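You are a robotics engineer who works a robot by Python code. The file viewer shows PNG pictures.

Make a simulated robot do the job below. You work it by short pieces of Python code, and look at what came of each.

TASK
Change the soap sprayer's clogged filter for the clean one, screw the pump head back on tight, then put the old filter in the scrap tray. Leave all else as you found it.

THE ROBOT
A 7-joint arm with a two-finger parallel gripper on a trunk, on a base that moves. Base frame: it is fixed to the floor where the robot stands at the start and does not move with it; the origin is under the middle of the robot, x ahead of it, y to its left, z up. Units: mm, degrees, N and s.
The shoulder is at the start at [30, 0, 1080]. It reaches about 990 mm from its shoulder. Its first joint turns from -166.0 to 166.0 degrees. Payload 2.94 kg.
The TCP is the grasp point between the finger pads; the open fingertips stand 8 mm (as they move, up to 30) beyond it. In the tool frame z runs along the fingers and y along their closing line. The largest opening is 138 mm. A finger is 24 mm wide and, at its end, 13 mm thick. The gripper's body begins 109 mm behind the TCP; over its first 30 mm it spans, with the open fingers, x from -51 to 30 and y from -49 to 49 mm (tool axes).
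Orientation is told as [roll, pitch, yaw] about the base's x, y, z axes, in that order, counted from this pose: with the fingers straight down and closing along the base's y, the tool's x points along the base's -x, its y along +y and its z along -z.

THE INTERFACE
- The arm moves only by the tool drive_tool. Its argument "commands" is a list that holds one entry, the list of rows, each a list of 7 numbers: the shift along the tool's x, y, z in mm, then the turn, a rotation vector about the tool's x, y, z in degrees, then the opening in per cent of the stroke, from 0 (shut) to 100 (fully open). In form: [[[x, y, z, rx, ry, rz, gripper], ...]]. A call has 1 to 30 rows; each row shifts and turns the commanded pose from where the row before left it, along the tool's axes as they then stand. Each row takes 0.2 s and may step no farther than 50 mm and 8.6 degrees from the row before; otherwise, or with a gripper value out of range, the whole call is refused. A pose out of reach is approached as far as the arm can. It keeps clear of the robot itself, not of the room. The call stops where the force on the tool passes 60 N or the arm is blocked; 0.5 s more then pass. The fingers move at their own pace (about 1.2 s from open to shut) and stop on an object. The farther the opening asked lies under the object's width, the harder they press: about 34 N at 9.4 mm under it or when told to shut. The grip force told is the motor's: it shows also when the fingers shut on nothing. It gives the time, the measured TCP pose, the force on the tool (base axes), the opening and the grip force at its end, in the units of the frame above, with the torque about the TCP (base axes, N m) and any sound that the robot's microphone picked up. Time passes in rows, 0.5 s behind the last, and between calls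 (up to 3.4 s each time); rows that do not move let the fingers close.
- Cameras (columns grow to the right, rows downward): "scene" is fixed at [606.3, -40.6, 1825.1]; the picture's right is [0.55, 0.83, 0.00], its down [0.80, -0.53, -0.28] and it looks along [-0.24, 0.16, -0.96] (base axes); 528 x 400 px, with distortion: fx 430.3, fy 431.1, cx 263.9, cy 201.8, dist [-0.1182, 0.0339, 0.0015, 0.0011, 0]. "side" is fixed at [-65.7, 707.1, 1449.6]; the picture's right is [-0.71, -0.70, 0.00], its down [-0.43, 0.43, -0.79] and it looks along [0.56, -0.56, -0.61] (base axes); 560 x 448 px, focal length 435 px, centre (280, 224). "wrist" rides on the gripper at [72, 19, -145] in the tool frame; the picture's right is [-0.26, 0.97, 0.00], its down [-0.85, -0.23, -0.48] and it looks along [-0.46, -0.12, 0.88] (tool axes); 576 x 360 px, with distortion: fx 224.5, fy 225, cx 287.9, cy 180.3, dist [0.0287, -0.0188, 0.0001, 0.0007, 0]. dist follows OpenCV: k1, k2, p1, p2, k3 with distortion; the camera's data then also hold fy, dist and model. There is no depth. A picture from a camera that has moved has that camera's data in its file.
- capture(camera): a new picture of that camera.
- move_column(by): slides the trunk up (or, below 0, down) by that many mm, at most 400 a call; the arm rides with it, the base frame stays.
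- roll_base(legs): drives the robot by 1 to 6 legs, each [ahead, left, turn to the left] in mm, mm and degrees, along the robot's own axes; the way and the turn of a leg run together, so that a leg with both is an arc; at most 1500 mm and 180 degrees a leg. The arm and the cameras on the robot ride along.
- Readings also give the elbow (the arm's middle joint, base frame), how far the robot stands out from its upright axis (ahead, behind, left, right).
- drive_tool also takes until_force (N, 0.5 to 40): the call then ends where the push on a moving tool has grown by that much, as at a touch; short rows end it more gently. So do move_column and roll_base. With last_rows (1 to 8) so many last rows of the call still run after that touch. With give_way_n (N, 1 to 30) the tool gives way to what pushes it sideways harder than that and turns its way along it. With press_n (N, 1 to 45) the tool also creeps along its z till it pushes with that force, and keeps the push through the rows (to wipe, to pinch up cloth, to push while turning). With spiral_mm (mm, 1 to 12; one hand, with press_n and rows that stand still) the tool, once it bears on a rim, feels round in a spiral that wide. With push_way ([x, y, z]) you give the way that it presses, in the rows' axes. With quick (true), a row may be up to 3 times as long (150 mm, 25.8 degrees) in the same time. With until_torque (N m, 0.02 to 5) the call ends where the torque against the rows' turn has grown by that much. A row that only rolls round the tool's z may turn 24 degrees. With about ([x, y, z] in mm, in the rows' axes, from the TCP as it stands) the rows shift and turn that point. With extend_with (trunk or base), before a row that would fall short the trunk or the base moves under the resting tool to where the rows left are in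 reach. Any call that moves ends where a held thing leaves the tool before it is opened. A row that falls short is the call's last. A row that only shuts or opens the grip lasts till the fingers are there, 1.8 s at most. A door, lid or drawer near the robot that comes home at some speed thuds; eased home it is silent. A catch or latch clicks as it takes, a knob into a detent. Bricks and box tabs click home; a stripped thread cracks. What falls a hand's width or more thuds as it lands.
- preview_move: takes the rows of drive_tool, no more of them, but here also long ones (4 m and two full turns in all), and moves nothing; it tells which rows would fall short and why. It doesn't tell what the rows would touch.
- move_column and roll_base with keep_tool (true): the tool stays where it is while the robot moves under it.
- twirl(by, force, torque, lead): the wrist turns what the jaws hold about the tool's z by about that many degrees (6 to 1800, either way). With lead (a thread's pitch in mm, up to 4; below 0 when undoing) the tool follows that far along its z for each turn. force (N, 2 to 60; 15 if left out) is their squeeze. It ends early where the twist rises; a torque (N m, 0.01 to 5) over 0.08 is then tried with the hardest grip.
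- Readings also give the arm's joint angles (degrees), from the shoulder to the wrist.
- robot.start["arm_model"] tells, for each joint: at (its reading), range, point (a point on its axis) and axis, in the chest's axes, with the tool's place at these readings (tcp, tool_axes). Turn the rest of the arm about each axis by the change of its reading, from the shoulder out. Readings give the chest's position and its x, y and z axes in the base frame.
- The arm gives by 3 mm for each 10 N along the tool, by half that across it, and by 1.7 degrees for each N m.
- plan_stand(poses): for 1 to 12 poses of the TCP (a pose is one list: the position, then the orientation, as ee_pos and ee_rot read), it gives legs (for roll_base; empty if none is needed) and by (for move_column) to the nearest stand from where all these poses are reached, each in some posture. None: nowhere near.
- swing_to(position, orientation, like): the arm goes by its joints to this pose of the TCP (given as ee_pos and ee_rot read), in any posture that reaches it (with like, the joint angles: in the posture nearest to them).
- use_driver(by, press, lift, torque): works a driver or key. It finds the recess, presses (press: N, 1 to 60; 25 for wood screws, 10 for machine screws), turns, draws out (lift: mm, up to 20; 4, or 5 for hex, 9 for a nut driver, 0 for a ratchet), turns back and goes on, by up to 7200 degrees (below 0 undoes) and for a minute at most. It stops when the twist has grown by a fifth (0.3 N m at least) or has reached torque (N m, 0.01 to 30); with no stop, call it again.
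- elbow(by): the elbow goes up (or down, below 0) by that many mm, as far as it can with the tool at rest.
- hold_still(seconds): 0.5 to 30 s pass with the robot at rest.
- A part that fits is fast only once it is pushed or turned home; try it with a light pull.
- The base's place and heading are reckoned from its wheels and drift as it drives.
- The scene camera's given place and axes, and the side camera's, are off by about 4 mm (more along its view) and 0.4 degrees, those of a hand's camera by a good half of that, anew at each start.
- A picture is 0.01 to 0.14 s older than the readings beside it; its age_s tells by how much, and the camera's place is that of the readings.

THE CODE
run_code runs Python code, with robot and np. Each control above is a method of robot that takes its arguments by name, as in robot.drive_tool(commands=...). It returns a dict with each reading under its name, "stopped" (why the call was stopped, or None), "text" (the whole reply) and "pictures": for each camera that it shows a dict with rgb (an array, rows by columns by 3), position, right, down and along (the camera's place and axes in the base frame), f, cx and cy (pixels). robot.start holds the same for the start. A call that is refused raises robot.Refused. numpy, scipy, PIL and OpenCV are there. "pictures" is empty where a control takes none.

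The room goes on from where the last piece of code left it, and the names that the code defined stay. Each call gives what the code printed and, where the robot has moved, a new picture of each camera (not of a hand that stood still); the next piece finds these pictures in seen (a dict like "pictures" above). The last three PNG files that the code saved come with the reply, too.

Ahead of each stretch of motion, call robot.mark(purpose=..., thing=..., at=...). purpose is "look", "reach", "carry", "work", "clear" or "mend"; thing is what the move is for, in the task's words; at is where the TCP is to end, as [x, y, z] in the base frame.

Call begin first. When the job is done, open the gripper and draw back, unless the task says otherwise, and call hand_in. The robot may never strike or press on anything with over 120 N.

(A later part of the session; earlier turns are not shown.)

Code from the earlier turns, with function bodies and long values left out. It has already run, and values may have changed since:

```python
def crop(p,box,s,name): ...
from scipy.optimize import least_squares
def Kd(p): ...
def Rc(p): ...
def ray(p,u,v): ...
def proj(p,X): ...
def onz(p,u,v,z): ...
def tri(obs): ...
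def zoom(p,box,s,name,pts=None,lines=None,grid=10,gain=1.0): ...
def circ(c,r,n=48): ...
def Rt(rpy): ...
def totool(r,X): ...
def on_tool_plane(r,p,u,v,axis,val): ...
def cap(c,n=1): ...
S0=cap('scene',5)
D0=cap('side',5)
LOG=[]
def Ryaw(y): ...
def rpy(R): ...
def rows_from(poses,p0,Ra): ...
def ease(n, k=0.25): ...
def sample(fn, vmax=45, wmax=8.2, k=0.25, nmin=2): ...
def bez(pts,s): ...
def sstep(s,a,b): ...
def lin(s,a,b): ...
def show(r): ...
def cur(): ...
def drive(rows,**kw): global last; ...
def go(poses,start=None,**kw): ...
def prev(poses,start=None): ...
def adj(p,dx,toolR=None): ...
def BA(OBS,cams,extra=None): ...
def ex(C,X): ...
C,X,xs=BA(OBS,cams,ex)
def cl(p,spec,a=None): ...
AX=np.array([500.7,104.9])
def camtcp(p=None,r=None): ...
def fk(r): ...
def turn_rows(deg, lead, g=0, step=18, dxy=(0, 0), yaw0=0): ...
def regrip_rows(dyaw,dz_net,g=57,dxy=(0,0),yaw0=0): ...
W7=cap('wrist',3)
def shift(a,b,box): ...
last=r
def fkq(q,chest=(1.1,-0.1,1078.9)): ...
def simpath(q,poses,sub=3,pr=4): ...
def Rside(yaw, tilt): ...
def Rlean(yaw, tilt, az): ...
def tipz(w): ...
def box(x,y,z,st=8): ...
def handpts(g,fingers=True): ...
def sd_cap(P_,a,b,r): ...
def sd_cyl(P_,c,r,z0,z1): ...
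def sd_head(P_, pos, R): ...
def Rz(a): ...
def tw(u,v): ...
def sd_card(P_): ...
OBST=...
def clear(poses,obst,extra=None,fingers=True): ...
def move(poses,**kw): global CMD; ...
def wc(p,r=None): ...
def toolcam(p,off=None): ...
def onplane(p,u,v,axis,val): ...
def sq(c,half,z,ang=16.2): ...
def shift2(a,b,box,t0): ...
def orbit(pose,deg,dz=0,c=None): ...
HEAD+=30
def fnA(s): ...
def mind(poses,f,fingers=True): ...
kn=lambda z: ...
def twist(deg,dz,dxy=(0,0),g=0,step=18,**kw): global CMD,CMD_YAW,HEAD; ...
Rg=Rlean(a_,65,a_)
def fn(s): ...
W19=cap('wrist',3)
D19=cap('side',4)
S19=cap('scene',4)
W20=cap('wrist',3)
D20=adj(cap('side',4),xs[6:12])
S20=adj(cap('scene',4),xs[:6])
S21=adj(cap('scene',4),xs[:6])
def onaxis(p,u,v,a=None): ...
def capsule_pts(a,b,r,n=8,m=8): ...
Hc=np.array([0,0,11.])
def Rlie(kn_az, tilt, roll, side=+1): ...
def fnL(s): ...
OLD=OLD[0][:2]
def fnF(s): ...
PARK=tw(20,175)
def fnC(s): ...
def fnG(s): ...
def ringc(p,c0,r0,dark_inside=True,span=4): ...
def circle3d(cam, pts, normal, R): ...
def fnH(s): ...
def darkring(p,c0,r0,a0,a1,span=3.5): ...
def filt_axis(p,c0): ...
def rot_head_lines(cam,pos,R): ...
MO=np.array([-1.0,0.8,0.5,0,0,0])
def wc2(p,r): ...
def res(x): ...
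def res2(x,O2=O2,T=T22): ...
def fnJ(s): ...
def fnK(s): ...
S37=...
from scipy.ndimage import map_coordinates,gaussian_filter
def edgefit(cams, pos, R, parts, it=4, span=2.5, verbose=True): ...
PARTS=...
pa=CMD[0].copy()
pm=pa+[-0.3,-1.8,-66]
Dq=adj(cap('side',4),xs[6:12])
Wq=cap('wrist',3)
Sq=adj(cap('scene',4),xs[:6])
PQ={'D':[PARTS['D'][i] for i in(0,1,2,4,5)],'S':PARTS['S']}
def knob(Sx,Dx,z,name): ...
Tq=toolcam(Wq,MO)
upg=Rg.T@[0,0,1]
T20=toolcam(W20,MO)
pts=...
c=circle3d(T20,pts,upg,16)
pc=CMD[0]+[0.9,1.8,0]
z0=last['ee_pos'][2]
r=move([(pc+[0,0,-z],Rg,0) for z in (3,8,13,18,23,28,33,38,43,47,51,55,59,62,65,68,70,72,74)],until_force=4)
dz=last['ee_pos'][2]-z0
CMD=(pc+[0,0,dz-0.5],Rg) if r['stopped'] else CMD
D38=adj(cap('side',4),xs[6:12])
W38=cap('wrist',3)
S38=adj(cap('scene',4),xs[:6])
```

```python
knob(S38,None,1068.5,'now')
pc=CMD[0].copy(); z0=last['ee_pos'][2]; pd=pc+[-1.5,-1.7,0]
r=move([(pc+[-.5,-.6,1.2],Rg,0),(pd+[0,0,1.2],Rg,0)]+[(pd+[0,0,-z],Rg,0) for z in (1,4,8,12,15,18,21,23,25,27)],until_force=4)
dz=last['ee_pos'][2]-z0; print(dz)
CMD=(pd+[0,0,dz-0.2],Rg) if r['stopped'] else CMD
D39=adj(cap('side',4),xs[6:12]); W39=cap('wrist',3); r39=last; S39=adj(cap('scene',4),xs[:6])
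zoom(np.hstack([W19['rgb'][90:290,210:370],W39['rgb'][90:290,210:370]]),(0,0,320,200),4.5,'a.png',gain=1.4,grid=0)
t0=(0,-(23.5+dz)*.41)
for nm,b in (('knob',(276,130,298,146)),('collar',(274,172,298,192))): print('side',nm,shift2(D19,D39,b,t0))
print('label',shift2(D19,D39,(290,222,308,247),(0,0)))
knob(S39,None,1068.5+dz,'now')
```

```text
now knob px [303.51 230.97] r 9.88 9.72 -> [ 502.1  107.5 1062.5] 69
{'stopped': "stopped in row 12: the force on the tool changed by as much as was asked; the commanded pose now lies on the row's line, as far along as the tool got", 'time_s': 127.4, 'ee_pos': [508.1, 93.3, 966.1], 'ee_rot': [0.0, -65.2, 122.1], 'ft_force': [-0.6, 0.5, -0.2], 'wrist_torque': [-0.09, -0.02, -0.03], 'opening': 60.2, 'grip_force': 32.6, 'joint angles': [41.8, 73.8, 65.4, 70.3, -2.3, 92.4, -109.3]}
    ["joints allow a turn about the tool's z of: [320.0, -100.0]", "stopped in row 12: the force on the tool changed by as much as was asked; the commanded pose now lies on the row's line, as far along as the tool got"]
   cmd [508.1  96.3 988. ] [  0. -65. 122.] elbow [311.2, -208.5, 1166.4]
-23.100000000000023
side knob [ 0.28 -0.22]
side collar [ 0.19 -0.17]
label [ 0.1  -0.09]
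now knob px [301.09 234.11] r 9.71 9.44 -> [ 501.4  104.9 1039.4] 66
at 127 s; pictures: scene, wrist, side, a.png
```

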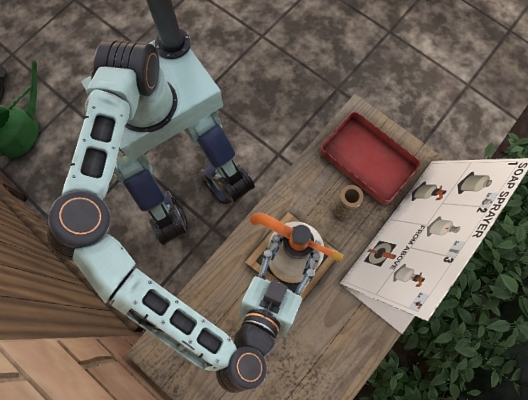

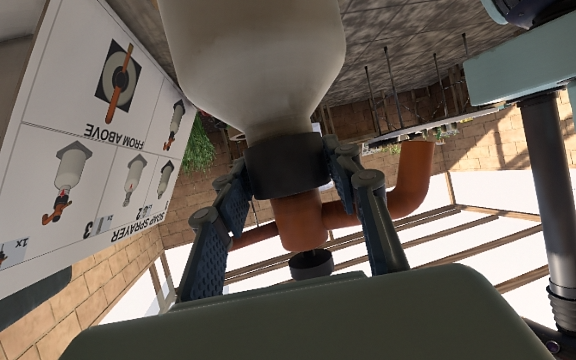

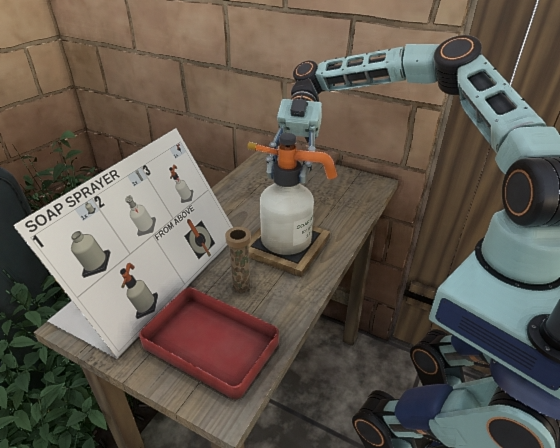

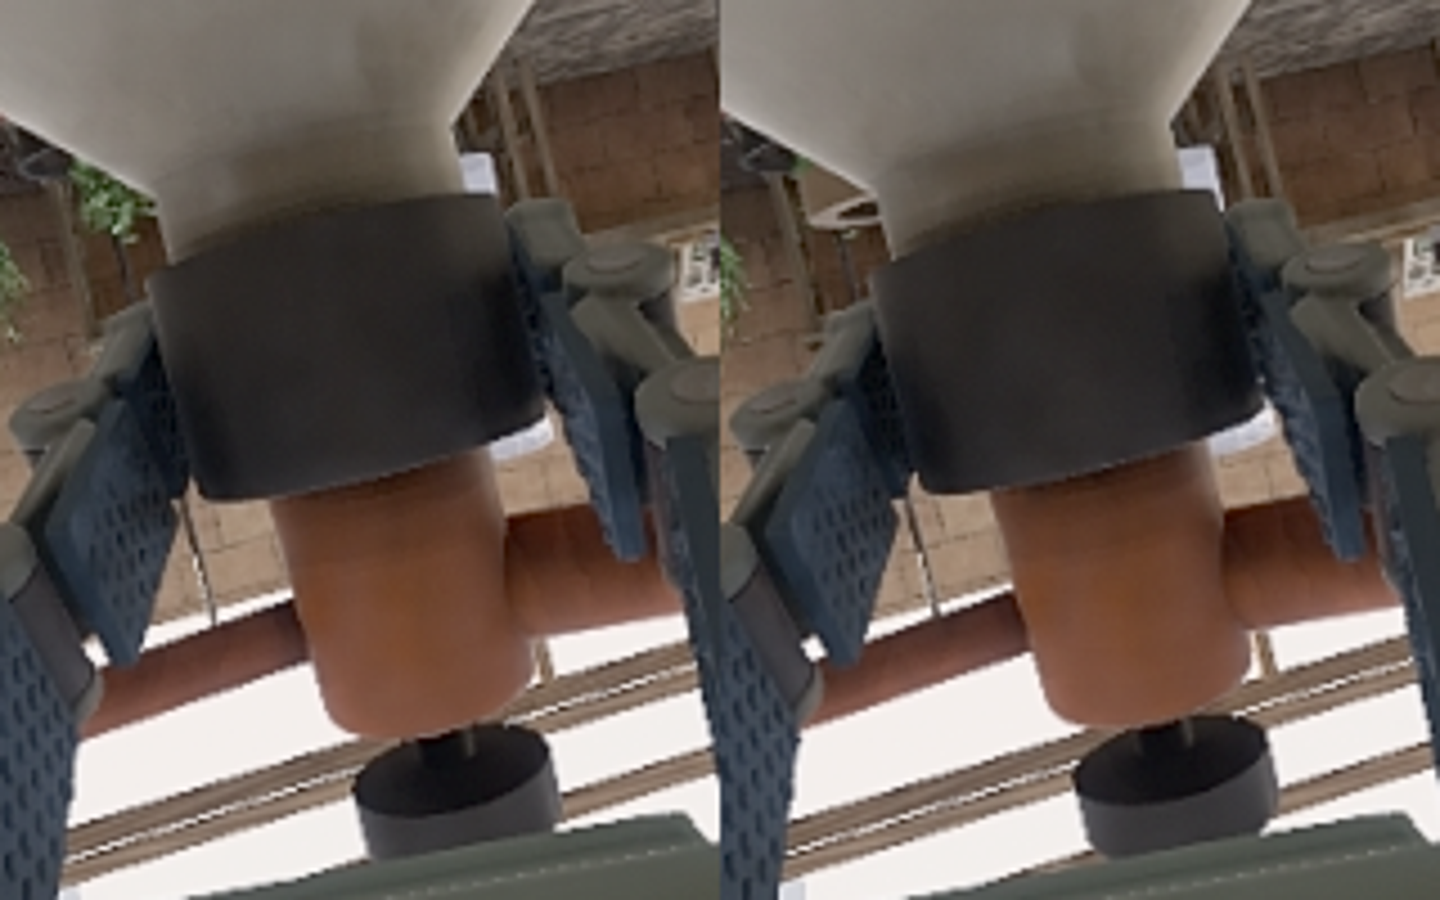

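```python
pA,RA=CMD; AX2=np.array([501.0,104.8]); YS=200.; top=np.array([*AX2,1050.])
def fnM(s):
    return (bez([pA,pA-100*RA[:,2],pA-100*RA[:,2]+[0,0,70],top+[8,-14,90],top],s),Rlean(122+(YS-6-122)*sstep(s,.3,1.05)/sstep(1,.3,1.05),65*(1-lin(s,0.05,.95)),122),56+s)
ob=dict(OBST); ob.pop('clean'); ob['old']=lambda P_:sd_cyl(P_,PARK,25,750,899); ob['head']=lambda P_:sd_head(P_,np.array([*AX2,960.]),Rz(207.6))
PP=[fnM(s) for s in np.linspace(0,1,100)]; clear(PP,ob)
BM=[(pA,RA,56),fnM(.015)]+sample(lambda s:fnM(.015+.985*s),k=0,vmax=32)+[(np.array([*AX2,z]),Ryaw(y),57) for z,y in((1022,YS-2),(996,YS),(980,YS),(974.0,YS))]
clear(BM[-4:],ob); print(len(BM)); simpath(last['joint angles'],BM,pr=3); pv=prev(BM,start=CMD)
if 'every row' in pv['text'] and mind(PP,ob['head'])>7:
    robot.mark(purpose='reach',thing='pump head',at=[501,105,974])
    r=move(BM); CMD_YAW=YS
    W40=cap('wrist',3); D40=adj(cap('side',4),xs[6:12])
    zoom(np.hstack([W7['rgb'][110:290,220:360],W40['rgb'][110:290,220:360]]),(0,0,280,180),5,'a.png',gain=1.4,grid=0)
    print('knob vs centred grip',shift2(W7,W40,(246,225,328,271),(0,0)),'collar',shift2(W7,W40,(300,122,322,150),(0,0)))
```

```text
clear {'bottle': (18.3, 0), 'neck': (12.5, 3), 'card': (154.8, 0), 'table': (184.3, 0), 'wall': (95.1, 17), 'old': (139.3, 0), 'head': (8.3, 3)}
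clear {'bottle': (24.2, 3), 'neck': (13.4, 2), 'card': (197.0, 3), 'table': (199.2, 3), 'wall': (370.8, 3), 'old': (109.6, 3), 'head': (7.8, 2)}
20
0 [507.  95. 965.] [  42.   74.   65.   71.   -2.   92. -109.] elbow [ 311. -212. 1167.] wrist [ 637. -114. 1080.]
3 [ 535.   50. 1006.] [  41.   66.   65.   63.   -7.   98. -108.] elbow [ 306. -195. 1210.] wrist [ 650. -135. 1168.]
6 [ 538.   45. 1063.] [  40.   53.   67.   67.  -15.   95. -114.] elbow [ 277. -168. 1285.] wrist [ 618.  -84. 1289.]
9 [ 527.   62. 1086.] [  41.   47.   73.   74.  -22.   92. -128.] elbow [ 255. -153. 1318.] wrist [ 582.  -26. 1338.]
12 [ 514.   83. 1090.] [  41.   42.   78.   81.  -30.   88. -142.] elbow [ 239. -139. 1340.] wrist [ 543.   37. 1357.]
15 [ 501.  105. 1050.] [  39.   40.   80.   93.  -40.   81. -150.] elbow [ 236. -125. 1350.] wrist [ 501.  105. 1322.]
18 [501. 105. 980.] [  38.   45.   77.   99.  -46.   74. -151.] elbow [ 257. -137. 1326.] wrist [ 501.  105. 1252.]
19 [501. 105. 974.] [  38.   46.   76.  100.  -47.   73. -151.] elbow [ 259. -138. 1324.] wrist [ 501.  105. 1246.]
every row is in reach
{'stopped': None, 'time_s': 132.1, 'ee_pos': [502.6, 105.5, 976.3], 'ee_rot': [0.1, 0.1, -160.1], 'ft_force': [0.1, 0.1, 0.1], 'wrist_torque': [0.0, 0.02, 0.0], 'opening': 77.4, 'grip_force': 0.1, 'joint angles': [37.8, 45.7, 75.7, 99.0, -46.4, 73.6, -151.1]}
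    ["joints allow a turn about the tool's z of: [360.0, -30.0]"]
   cmd [501.  104.8 974. ] [   0.    0. -160.] elbow [257.2, -135.4, 1323.9]
knob vs centred grip [3.42 0.74] collar [-0.43  0.71]
at 132 s; pictures: scene, wrist, side, a.png
```

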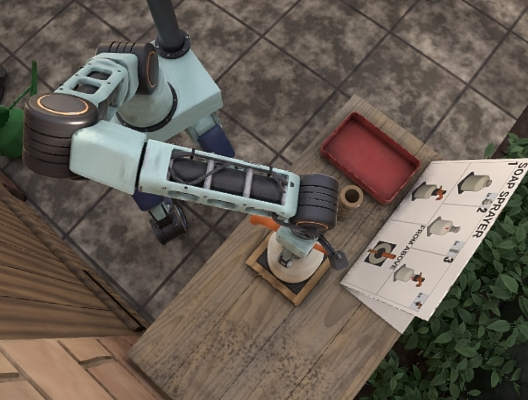

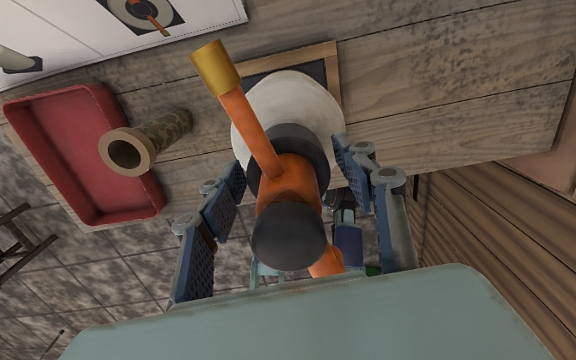

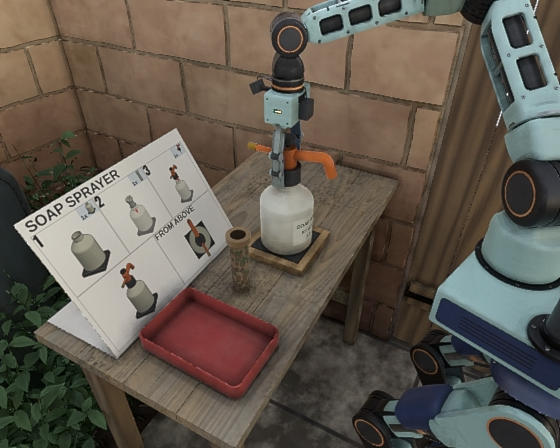

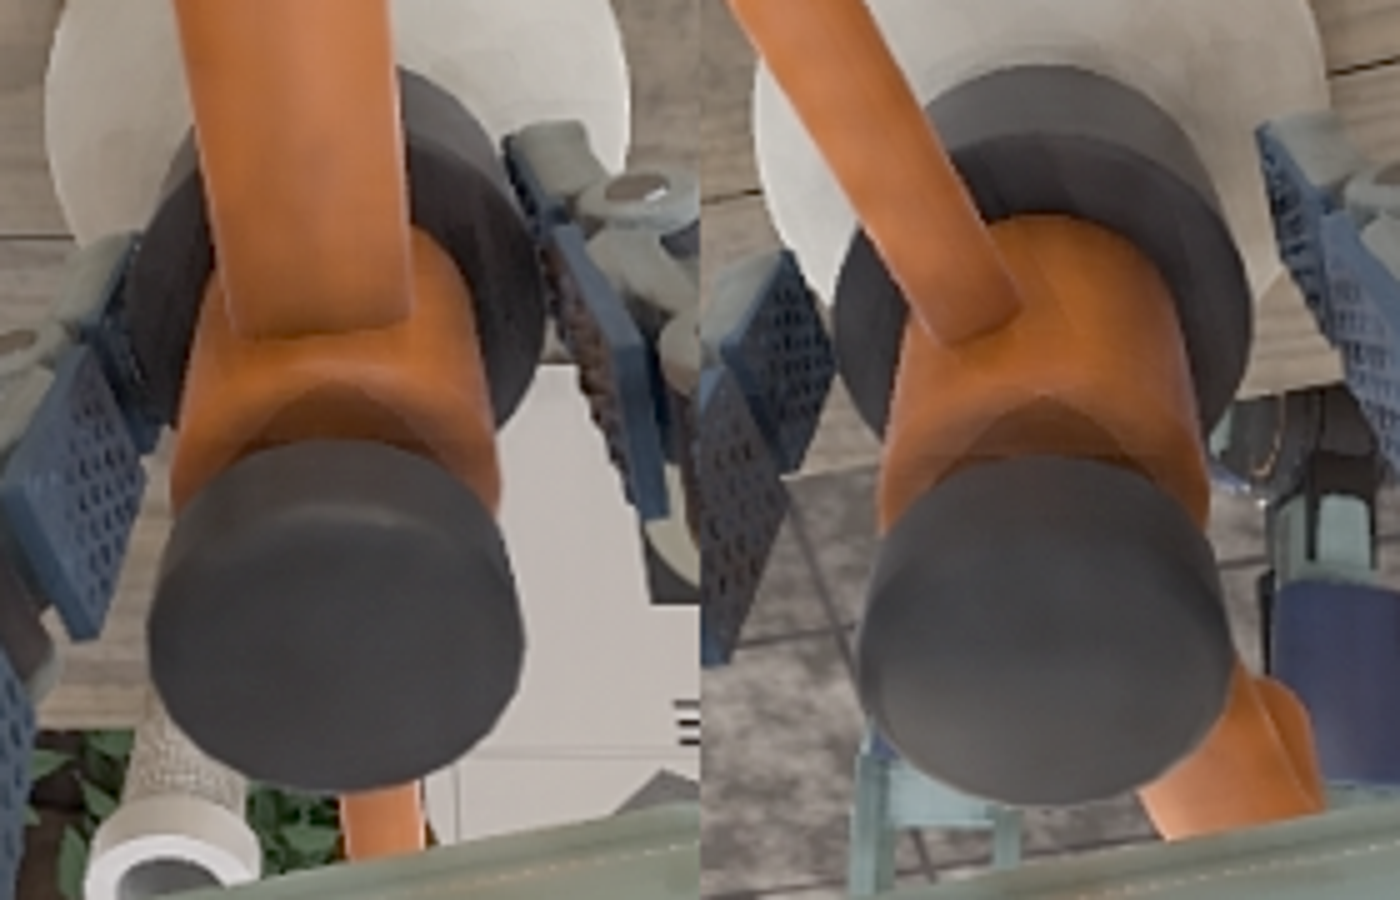

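```python
pc=CMD[0]+CMD[1]@np.array([-.8,.9,0])
r=move([(pc,CMD[1],48),(pc,CMD[1],0)])
robot.mark(purpose='work',thing='pump head',at=[501,105,970])
r=move([(pc+[0,0,-.4],Ryaw(YS-2),0),(pc+[0,0,-.8],Ryaw(YS-7),0)]+[(pc+[0,0,-.8-(d-7)/90],Ryaw(YS-d),0) for d in (15,25,37,50,63,76,88,97,100)],until_torque=0.35)
if not r['stopped']: CMD_YAW=YS-100; HEAD-=100
print(HEAD)
```

```text
{'stopped': None, 'time_s': 133.2, 'ee_pos': [502.4, 103.1, 975.5], 'ee_rot': [0.1, 0.2, -160.1], 'ft_force': [-0.8, -0.1, -0.4], 'wrist_torque': [0.08, 0.02, 0.0], 'opening': 61.2, 'grip_force': 33.5, 'joint angles': [38.2, 45.5, 75.8, 99.3, -46.4, 73.4, -151.2]}
    ["joints allow a turn about the tool's z of: [360.0, -30.0]"]
   cmd [500.6 103.7 974. ] [   0.    0. -160.] elbow [258.0, -135.3, 1326.7]
{'stopped': None, 'time_s': 135.7, 'ee_pos': [502.1, 102.8, 975.2], 'ee_rot': [0.1, 0.0, 100.0], 'ft_force': [0.0, -1.2, -0.6], 'wrist_torque': [-0.01, 0.02, 0.09], 'opening': 61.2, 'grip_force': 34.0, 'joint angles': [28.6, 32.4, 55.4, 99.3, -29.4, 64.2, -64.0]}
    ["joints allow a turn about the tool's z of: [260.0, -130.0]"]
   cmd [500.6 103.7 972.2] [  0.   0. 100.] elbow [227.7, -74.0, 1375.2]
811.5
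at 136 s; pictures: scene, wrist, side
```

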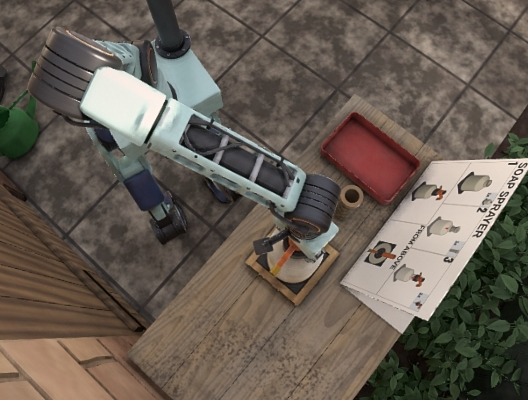

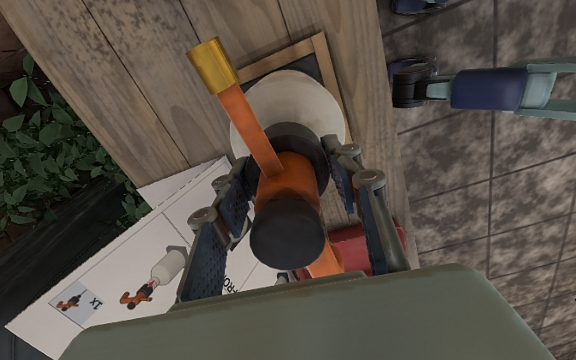

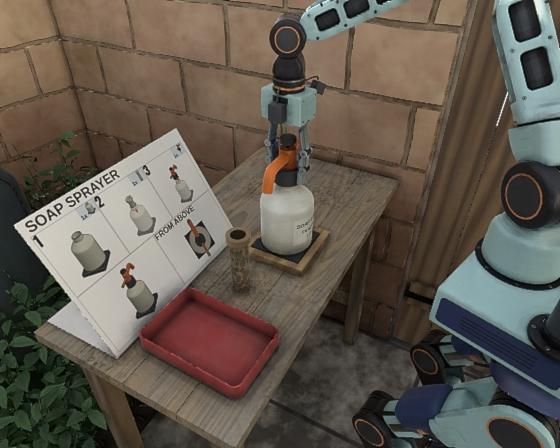

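```python
r=twist(-255,-255/90-0.6,dxy=(0,.5),until_torque=0.35); print(HEAD,CMD_YAW)
D41=adj(cap('side',4),xs[6:12])
for nm,b in (('collar',(290,176,301,192)),('label',(290,222,308,247))): print('side vs start',nm,shift2(D0,D41,b,(0,-2 if nm=='collar' else 0)))
zoom(np.hstack([D0['rgb'][125:205,255:320],D19['rgb'][125:205,255:320],D41['rgb'][125:205,255:320]]),(0,0,195,80),7,'a.png',gain=1.3,grid=0)
```

```text
{'stopped': None, 'time_s': 139.4, 'ee_pos': [503.0, 104.8, 972.1], 'ee_rot': [0.1, 0.1, -155.2], 'ft_force': [0.1, 2.0, 2.2], 'wrist_torque': [0.01, 0.01, 0.06], 'opening': 61.2, 'grip_force': 33.8, 'joint angles': [-11.7, 22.2, 1.0, 99.6, -0.5, 58.0, 168.0]}
    ["joints allow a turn about the tool's z of: [10.0, -360.0]"]
   cmd [500.6 104.2 968.7] [   0.    0. -155.] elbow [194.0, 35.0, 1398.4]
556.5 -155.0
side vs start collar [ 0.19 -2.44]
side vs start label [-0.02 -0.07]
at 139 s; pictures: scene, wrist, side, a.png
```

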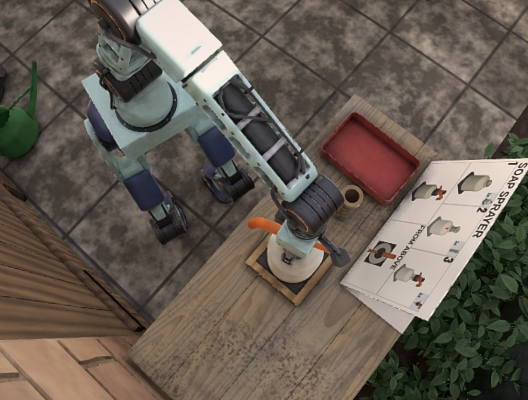

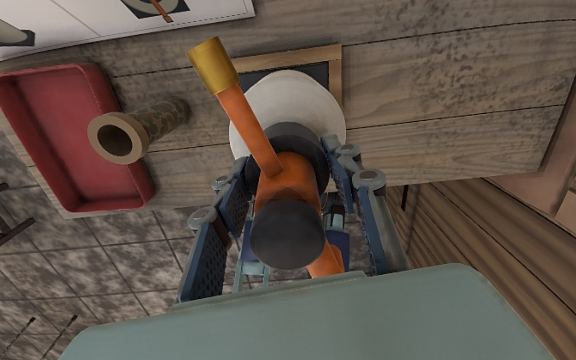

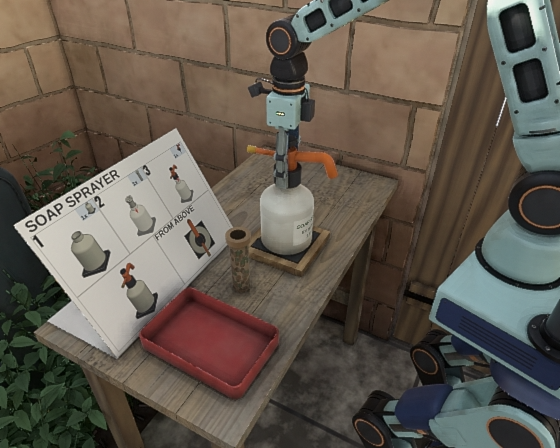

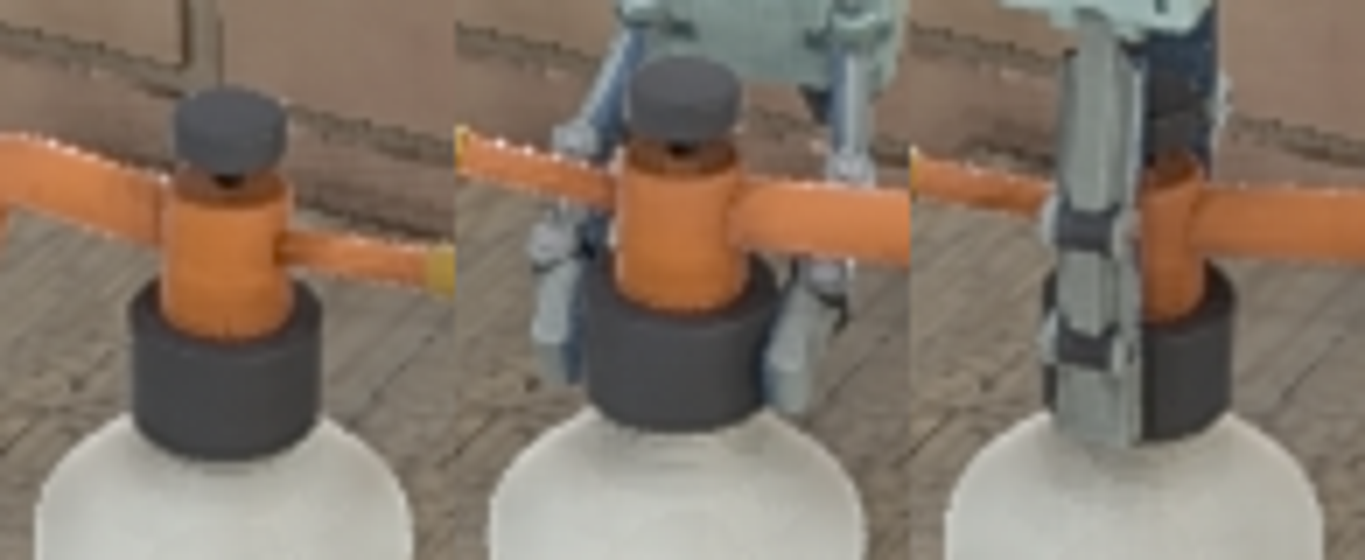

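```python
def regrip(dyaw,dz_net,dxy=(0,0)):
    global CMD,CMD_YAW
    rows=[[0,0,0,0,0,0,57]]+regrip_rows(dyaw,dz_net,dxy=dxy,yaw0=CMD_YAW)
    r=drive(rows)
    if not r['stopped']:
        CMD_YAW+=dyaw; CMD=(CMD[0]+[*dxy,dz_net],Ryaw(CMD_YAW))
    return r
robot.mark(purpose='reach',thing='pump head',at=[501,105,970])
r=regrip(355,0.8,dxy=(0,0))
W42=cap('wrist',3)
zoom(np.hstack([W7['rgb'][110:290,220:360],W42['rgb'][110:290,220:360]]),(0,0,280,180),5,'a.png',gain=1.4,grid=0)
```

```text
{'stopped': None, 'time_s': 144.9, 'ee_pos': [503.7, 104.1, 972.8], 'ee_rot': [0.2, -0.2, -160.2], 'ft_force': [0.1, 0.3, -0.2], 'wrist_torque': [-0.02, 0.02, 0.05], 'opening': 78.3, 'grip_force': 0.1, 'joint angles': [31.8, 36.2, 61.7, 99.1, -34.7, 66.4, -159.7]}
    ["joints allow a turn about the tool's z of: [360.0, -30.0]"]
at 145 s; pictures: scene, wrist, side, a.png
```

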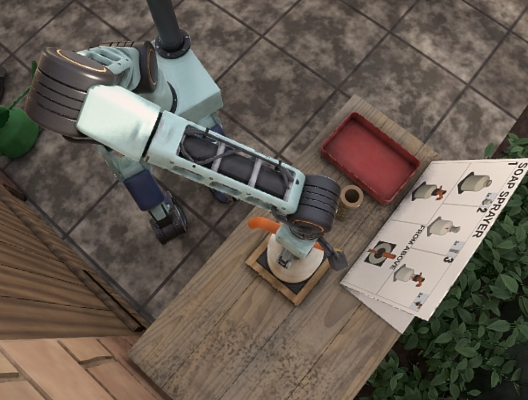

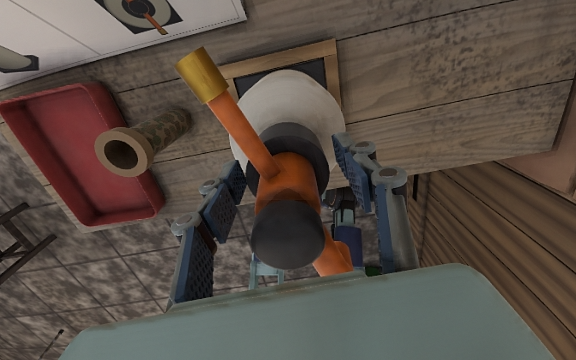

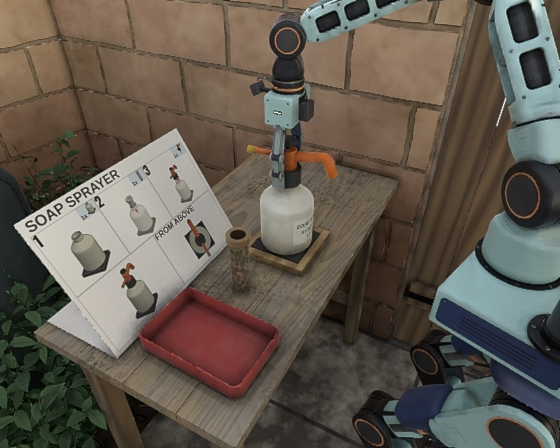

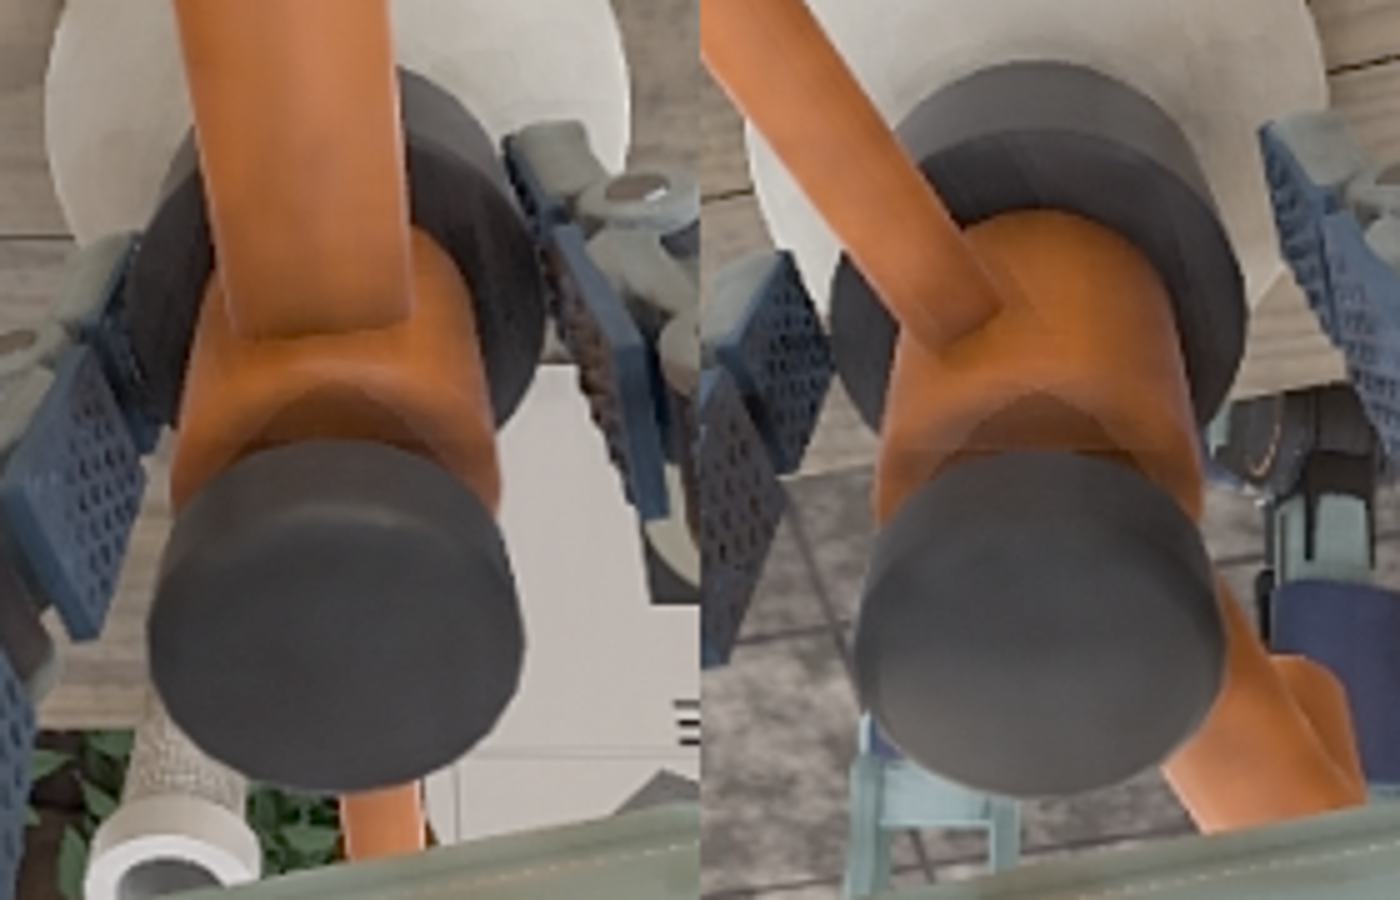

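```python
pc=CMD[0]+CMD[1]@np.array([-.2,.4,0])
r=move([(pc,CMD[1],48),(pc,CMD[1],0)])
robot.mark(purpose='work',thing='pump head',at=[501,105,966])
r=twist(-355,-355/90-0.6,dxy=(0,.5),step=20,until_torque=0.35); print(HEAD,CMD_YAW)
D43=adj(cap('side',4),xs[6:12])
print('collar vs start',shift2(D0,D43,(290,176,301,192),(0,-1)))
if not r['stopped']:
    robot.mark(purpose='reach',thing='pump head',at=[501,105,966])
    r=regrip(355,0.5,dxy=(0,-.4))
    W44=cap('wrist',3)
    zoom(np.hstack([W7['rgb'][110:290,220:360],W44['rgb'][110:290,220:360]]),(0,0,280,180),5,'a.png',gain=1.4,grid=0)
```

```text
{'stopped': None, 'time_s': 146.3, 'ee_pos': [503.1, 105.0, 973.6], 'ee_rot': [-0.1, 0.1, -160.1], 'ft_force': [-0.8, 1.3, -0.4], 'wrist_torque': [0.0, 0.02, 0.01], 'opening': 60.5, 'grip_force': 33.7, 'joint angles': [32.3, 35.9, 62.0, 99.6, -34.6, 65.9, -159.9]}
    ["joints allow a turn about the tool's z of: [360.0, -30.0]"]
   cmd [500.5 103.7 969.5] [   0.    0. -160.] elbow [235.8, -93.2, 1361.1]
{'stopped': None, 'time_s': 150.7, 'ee_pos': [502.4, 104.1, 970.2], 'ee_rot': [0.0, 0.1, -155.1], 'ft_force': [0.6, 1.7, 3.3], 'wrist_torque': [-0.02, 0.07, 0.08], 'opening': 60.5, 'grip_force': 33.2, 'joint angles': [-20.7, 22.7, -10.5, 99.9, 4.9, 57.8, 163.6]}
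    ["joints allow a turn about the tool's z of: [10.0, -360.0]"]
   cmd [500.5 104.2 965. ] [   0.    0. -155.] elbow [190.1, 53.6, 1400.5]
201.5 -155.0
collar vs start [ 0.28 -1.  ]
{'stopped': None, 'time_s': 156.7, 'ee_pos': [503.0, 102.9, 967.9], 'ee_rot': [0.0, -0.1, -160.3], 'ft_force': [0.6, -0.1, 0.6], 'wrist_torque': [-0.01, 0.04, -0.01], 'opening': 78.8, 'grip_force': 0.1, 'joint angles': [20.6, 28.4, 43.0, 99.8, -22.0, 60.6, -169.7]}
    ["joints allow a turn about the tool's z of: [360.0, -30.0]"]
at 157 s; pictures: scene, wrist, side, a.png
```

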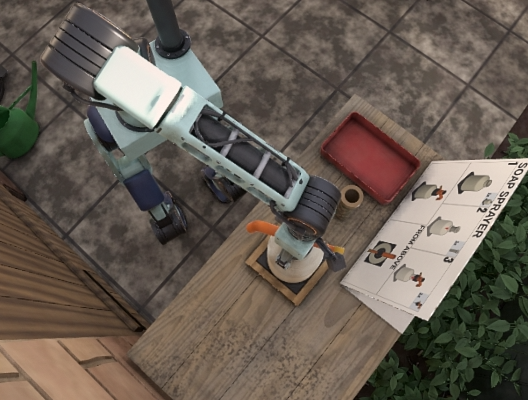

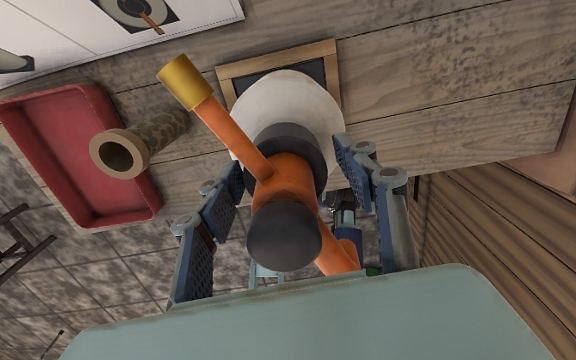

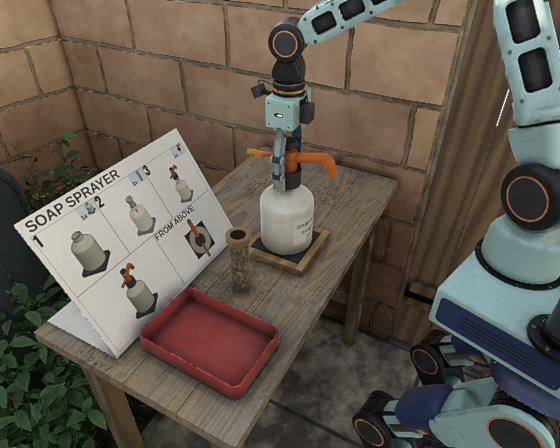

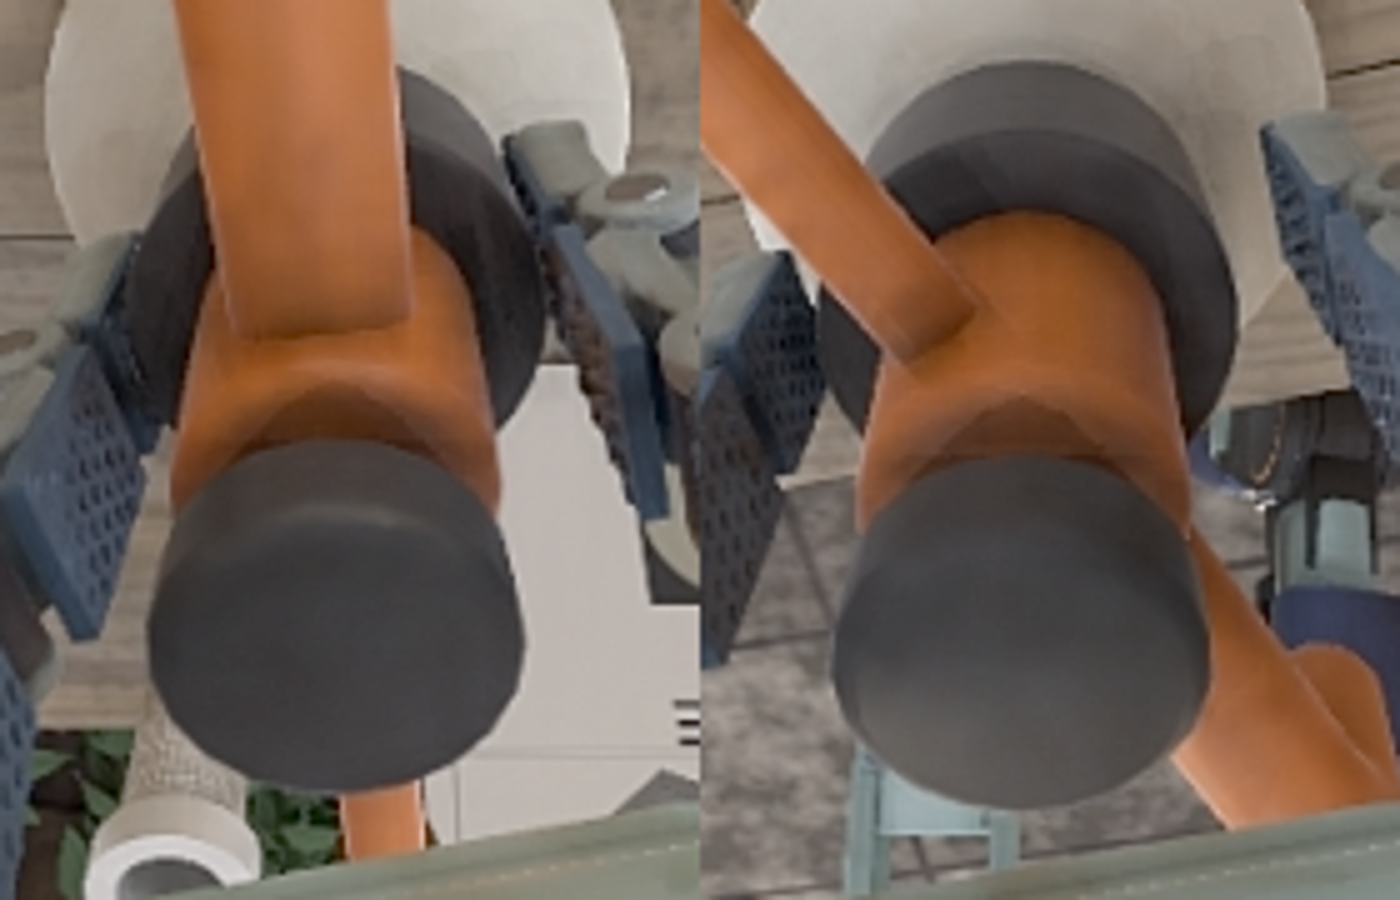

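```python
pc=CMD[0]+CMD[1]@np.array([-.2,-1.3,0])
r=move([(pc,CMD[1],48),(pc,CMD[1],0)])
robot.mark(purpose='work',thing='pump head',at=[501,105,965])
r=twist(-165,-165/90,dxy=(0,-.3),step=18,until_torque=0.35); print(HEAD,CMD_YAW)
if not r['stopped']:
    r=twist(-32,-32/90,step=4,until_torque=0.8); print(HEAD,CMD_YAW)
S45=adj(cap('scene',4),xs[:6]); D45=adj(cap('side',4),xs[6:12])
print('label',shift2(D0,D45,(290,222,308,247),(0,0)),'collar',shift2(D0,D45,(290,176,301,192),(0,0)))
zoom(np.hstack([S0['rgb'][200:310,240:350],S45['rgb'][200:310,240:350]]),(0,0,220,110),6,'a.png',gain=1.3,grid=0)
```

```text
{'stopped': None, 'time_s': 157.8, 'ee_pos': [501.3, 103.3, 967.5], 'ee_rot': [0.0, -0.1, -160.3], 'ft_force': [-0.6, 0.2, 0.4], 'wrist_torque': [-0.02, 0.01, 0.01], 'opening': 61.3, 'grip_force': 33.5, 'joint angles': [20.5, 28.3, 43.1, 100.0, -21.9, 60.5, -169.6]}
    ["joints allow a turn about the tool's z of: [360.0, -30.0]"]
   cmd [499.9 105.  965.5] [   0.    0. -160.] elbow [219.3, -45.7, 1385.2]
{'stopped': None, 'time_s': 160.6, 'ee_pos': [501.9, 103.1, 965.8], 'ee_rot': [0.1, -0.1, 34.9], 'ft_force': [0.1, 0.0, -0.6], 'wrist_torque': [-0.01, 0.01, 0.1], 'opening': 61.3, 'grip_force': 33.1, 'joint angles': [-4.7, 22.9, 9.5, 100.2, -4.3, 57.3, -19.1]}
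    ["joints allow a turn about the tool's z of: [240.0, -200.0]"]
   cmd [499.9 104.7 963.7] [ 0.  0. 35.] elbow [197.5, 19.2, 1398.6]
36.5 35.0
{'stopped': 'stopped in row 9: the torque grew by the amount asked; the commanded pose is now the measured one', 'time_s': 163.4, 'ee_pos': [502.6, 105.1, 965.0], 'ee_rot': [0.1, -0.1, 8.4], 'ft_force': [0.3, 1.1, 0.0], 'wrist_torque': [-0.03, -0.04, 0.17], 'opening': 61.3, 'grip_force': 33.3, 'joint angles': [-8.8, 22.7, 4.5, 100.1, -2.0, 57.1, 5.7]}
    ["joints allow a turn about the tool's z of: [220.0, -220.0]", 'stopped in row 9: the torque grew by the amount asked; the commanded pose is now the measured one']
   cmd [499.9 104.7 963.7] [ 0.  0. 35.] elbow [199.9, 28.7, 1395.2]
36.5 35.0
label [-0.11  0.04] collar [-0.01  0.03]
at 163 s; pictures: scene, wrist, side, a.png
```

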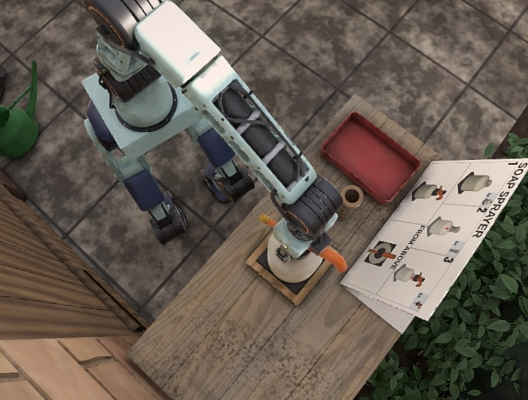

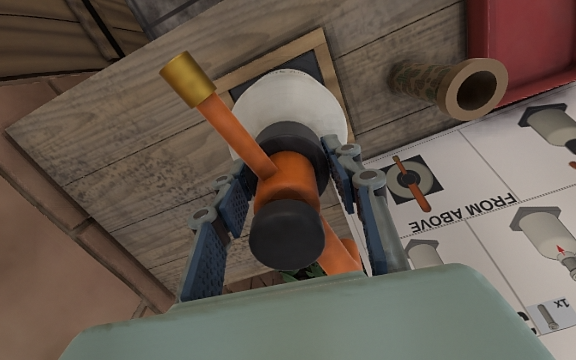

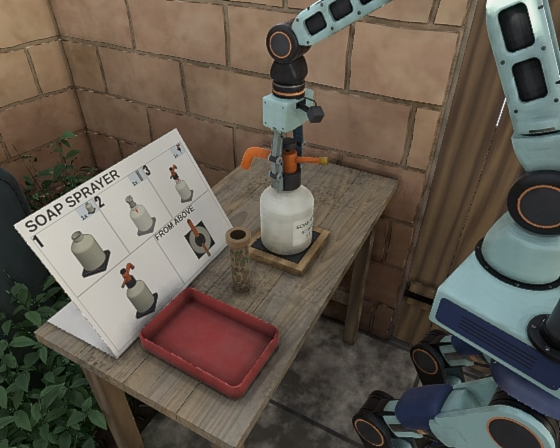

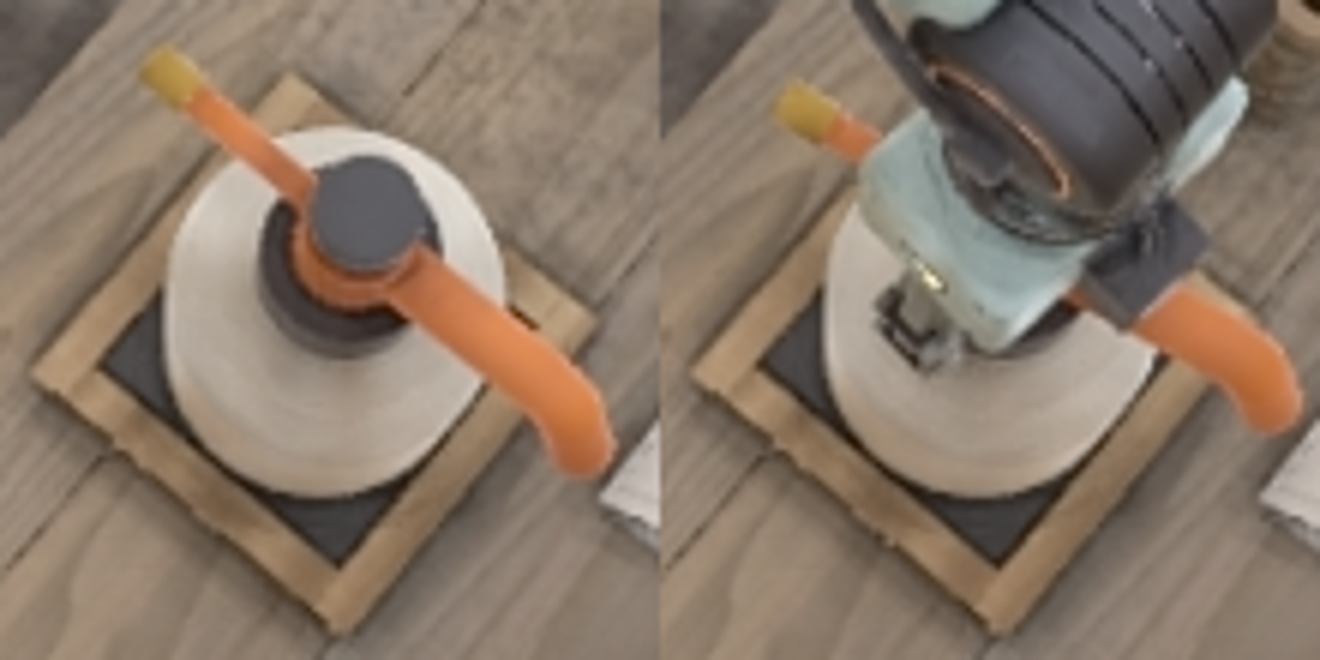

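```python
CMD_YAW=8.4; HEAD=10.0; CMD=(np.array([499.9,104.7,963.4]),Ryaw(CMD_YAW))
W45=cap('wrist',3)
r=twist(-2.0,-0.02,step=1)
W46=cap('wrist',3); print('nozzle in hand',shift2(W45,W46,(160,50,215,110),(0,0)))
```

```text
{'stopped': None, 'time_s': 164.4, 'ee_pos': [502.7, 105.2, 965.0], 'ee_rot': [0.1, -0.1, 8.1], 'ft_force': [1.6, 0.2, 0.1], 'wrist_torque': [0.01, -0.02, 1.11], 'opening': 61.3, 'grip_force': 33.9, 'joint angles': [-8.9, 22.7, 4.5, 100.2, -2.0, 57.1, 5.8]}
    ["joints allow a turn about the tool's z of: [210.0, -230.0]"]
   cmd [499.9 104.7 963.4] [0.  0.  6.4] elbow [199.9, 28.7, 1395.2]
nozzle in hand [0.   0.05]
at 164 s; pictures: scene, wrist, side
```

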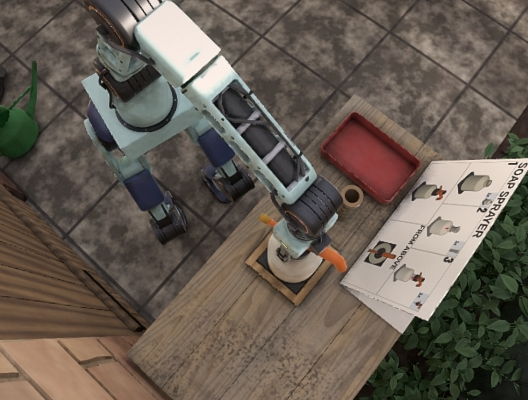

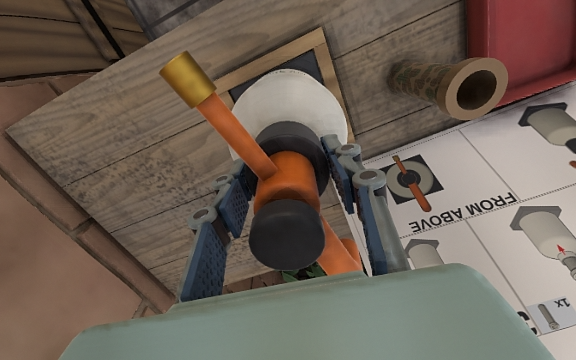

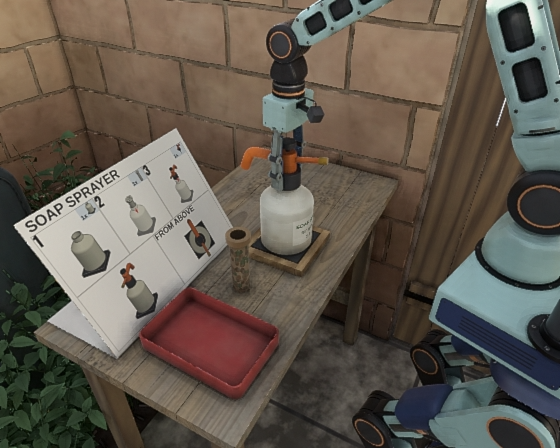

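```python
Sx=adj(S0,xs[:6]); Dx=adj(D0,xs[6:12])
TC=np.array([tri([(Sx,*a),(Dx,*b)])[0] for a,b in(((354,111.5),(234,386)),((320.3,149),(278,329)),((384.5,203),(189.5,286.5)),((419.3,163),(138.7,334)))]); print(TC)
tc=TC.mean(0); e=(TC[2]-TC[1]+TC[3]-TC[0])/2; taz=np.degrees(np.arctan2(e[1],e[0])); print(tc,taz,np.linalg.norm(e),np.linalg.norm(TC[0]-TC[1]))
print('old filter',tri([(S45,*ringc(S45,tuple(proj(S45,[*PARK,899])[0]),7).mean(0)),(D45,*ringc(D45,tuple(proj(D45,[*PARK,899])[0]),6.5,span=3.5).mean(0))]))
Ww=wc2(W45,LOG[-2]); zoom(Ww,(380,40,520,130),8,'a.png',lines=cl(Ww,[(899,25),(899,16),(752,19)],PARK),gain=1.3)
zoom(D45,(215,215,265,300),12,'b.png',lines=cl(D45,[(899,25),(899,16),(752,19)],PARK),gain=1.3)
zoom(S45,(325,175,375,225),16,'c.png',lines=cl(S45,[(899,25),(899,16),(752,19)],PARK),gain=1.3)
```

```text
[[273.  463.8 789.1]
 [309.3 324.3 784. ]
 [520.5 375.7 784.3]
 [485.6 519.  786. ]]
[397.1  420.7  785.85] 14.118921303056384 218.50505714971447 144.23574452957214
old filter (array([472.1, 277.7, 898.4]), [0.1, 0.1])
at 164 s; pictures: a.png, b.png, c.png
```

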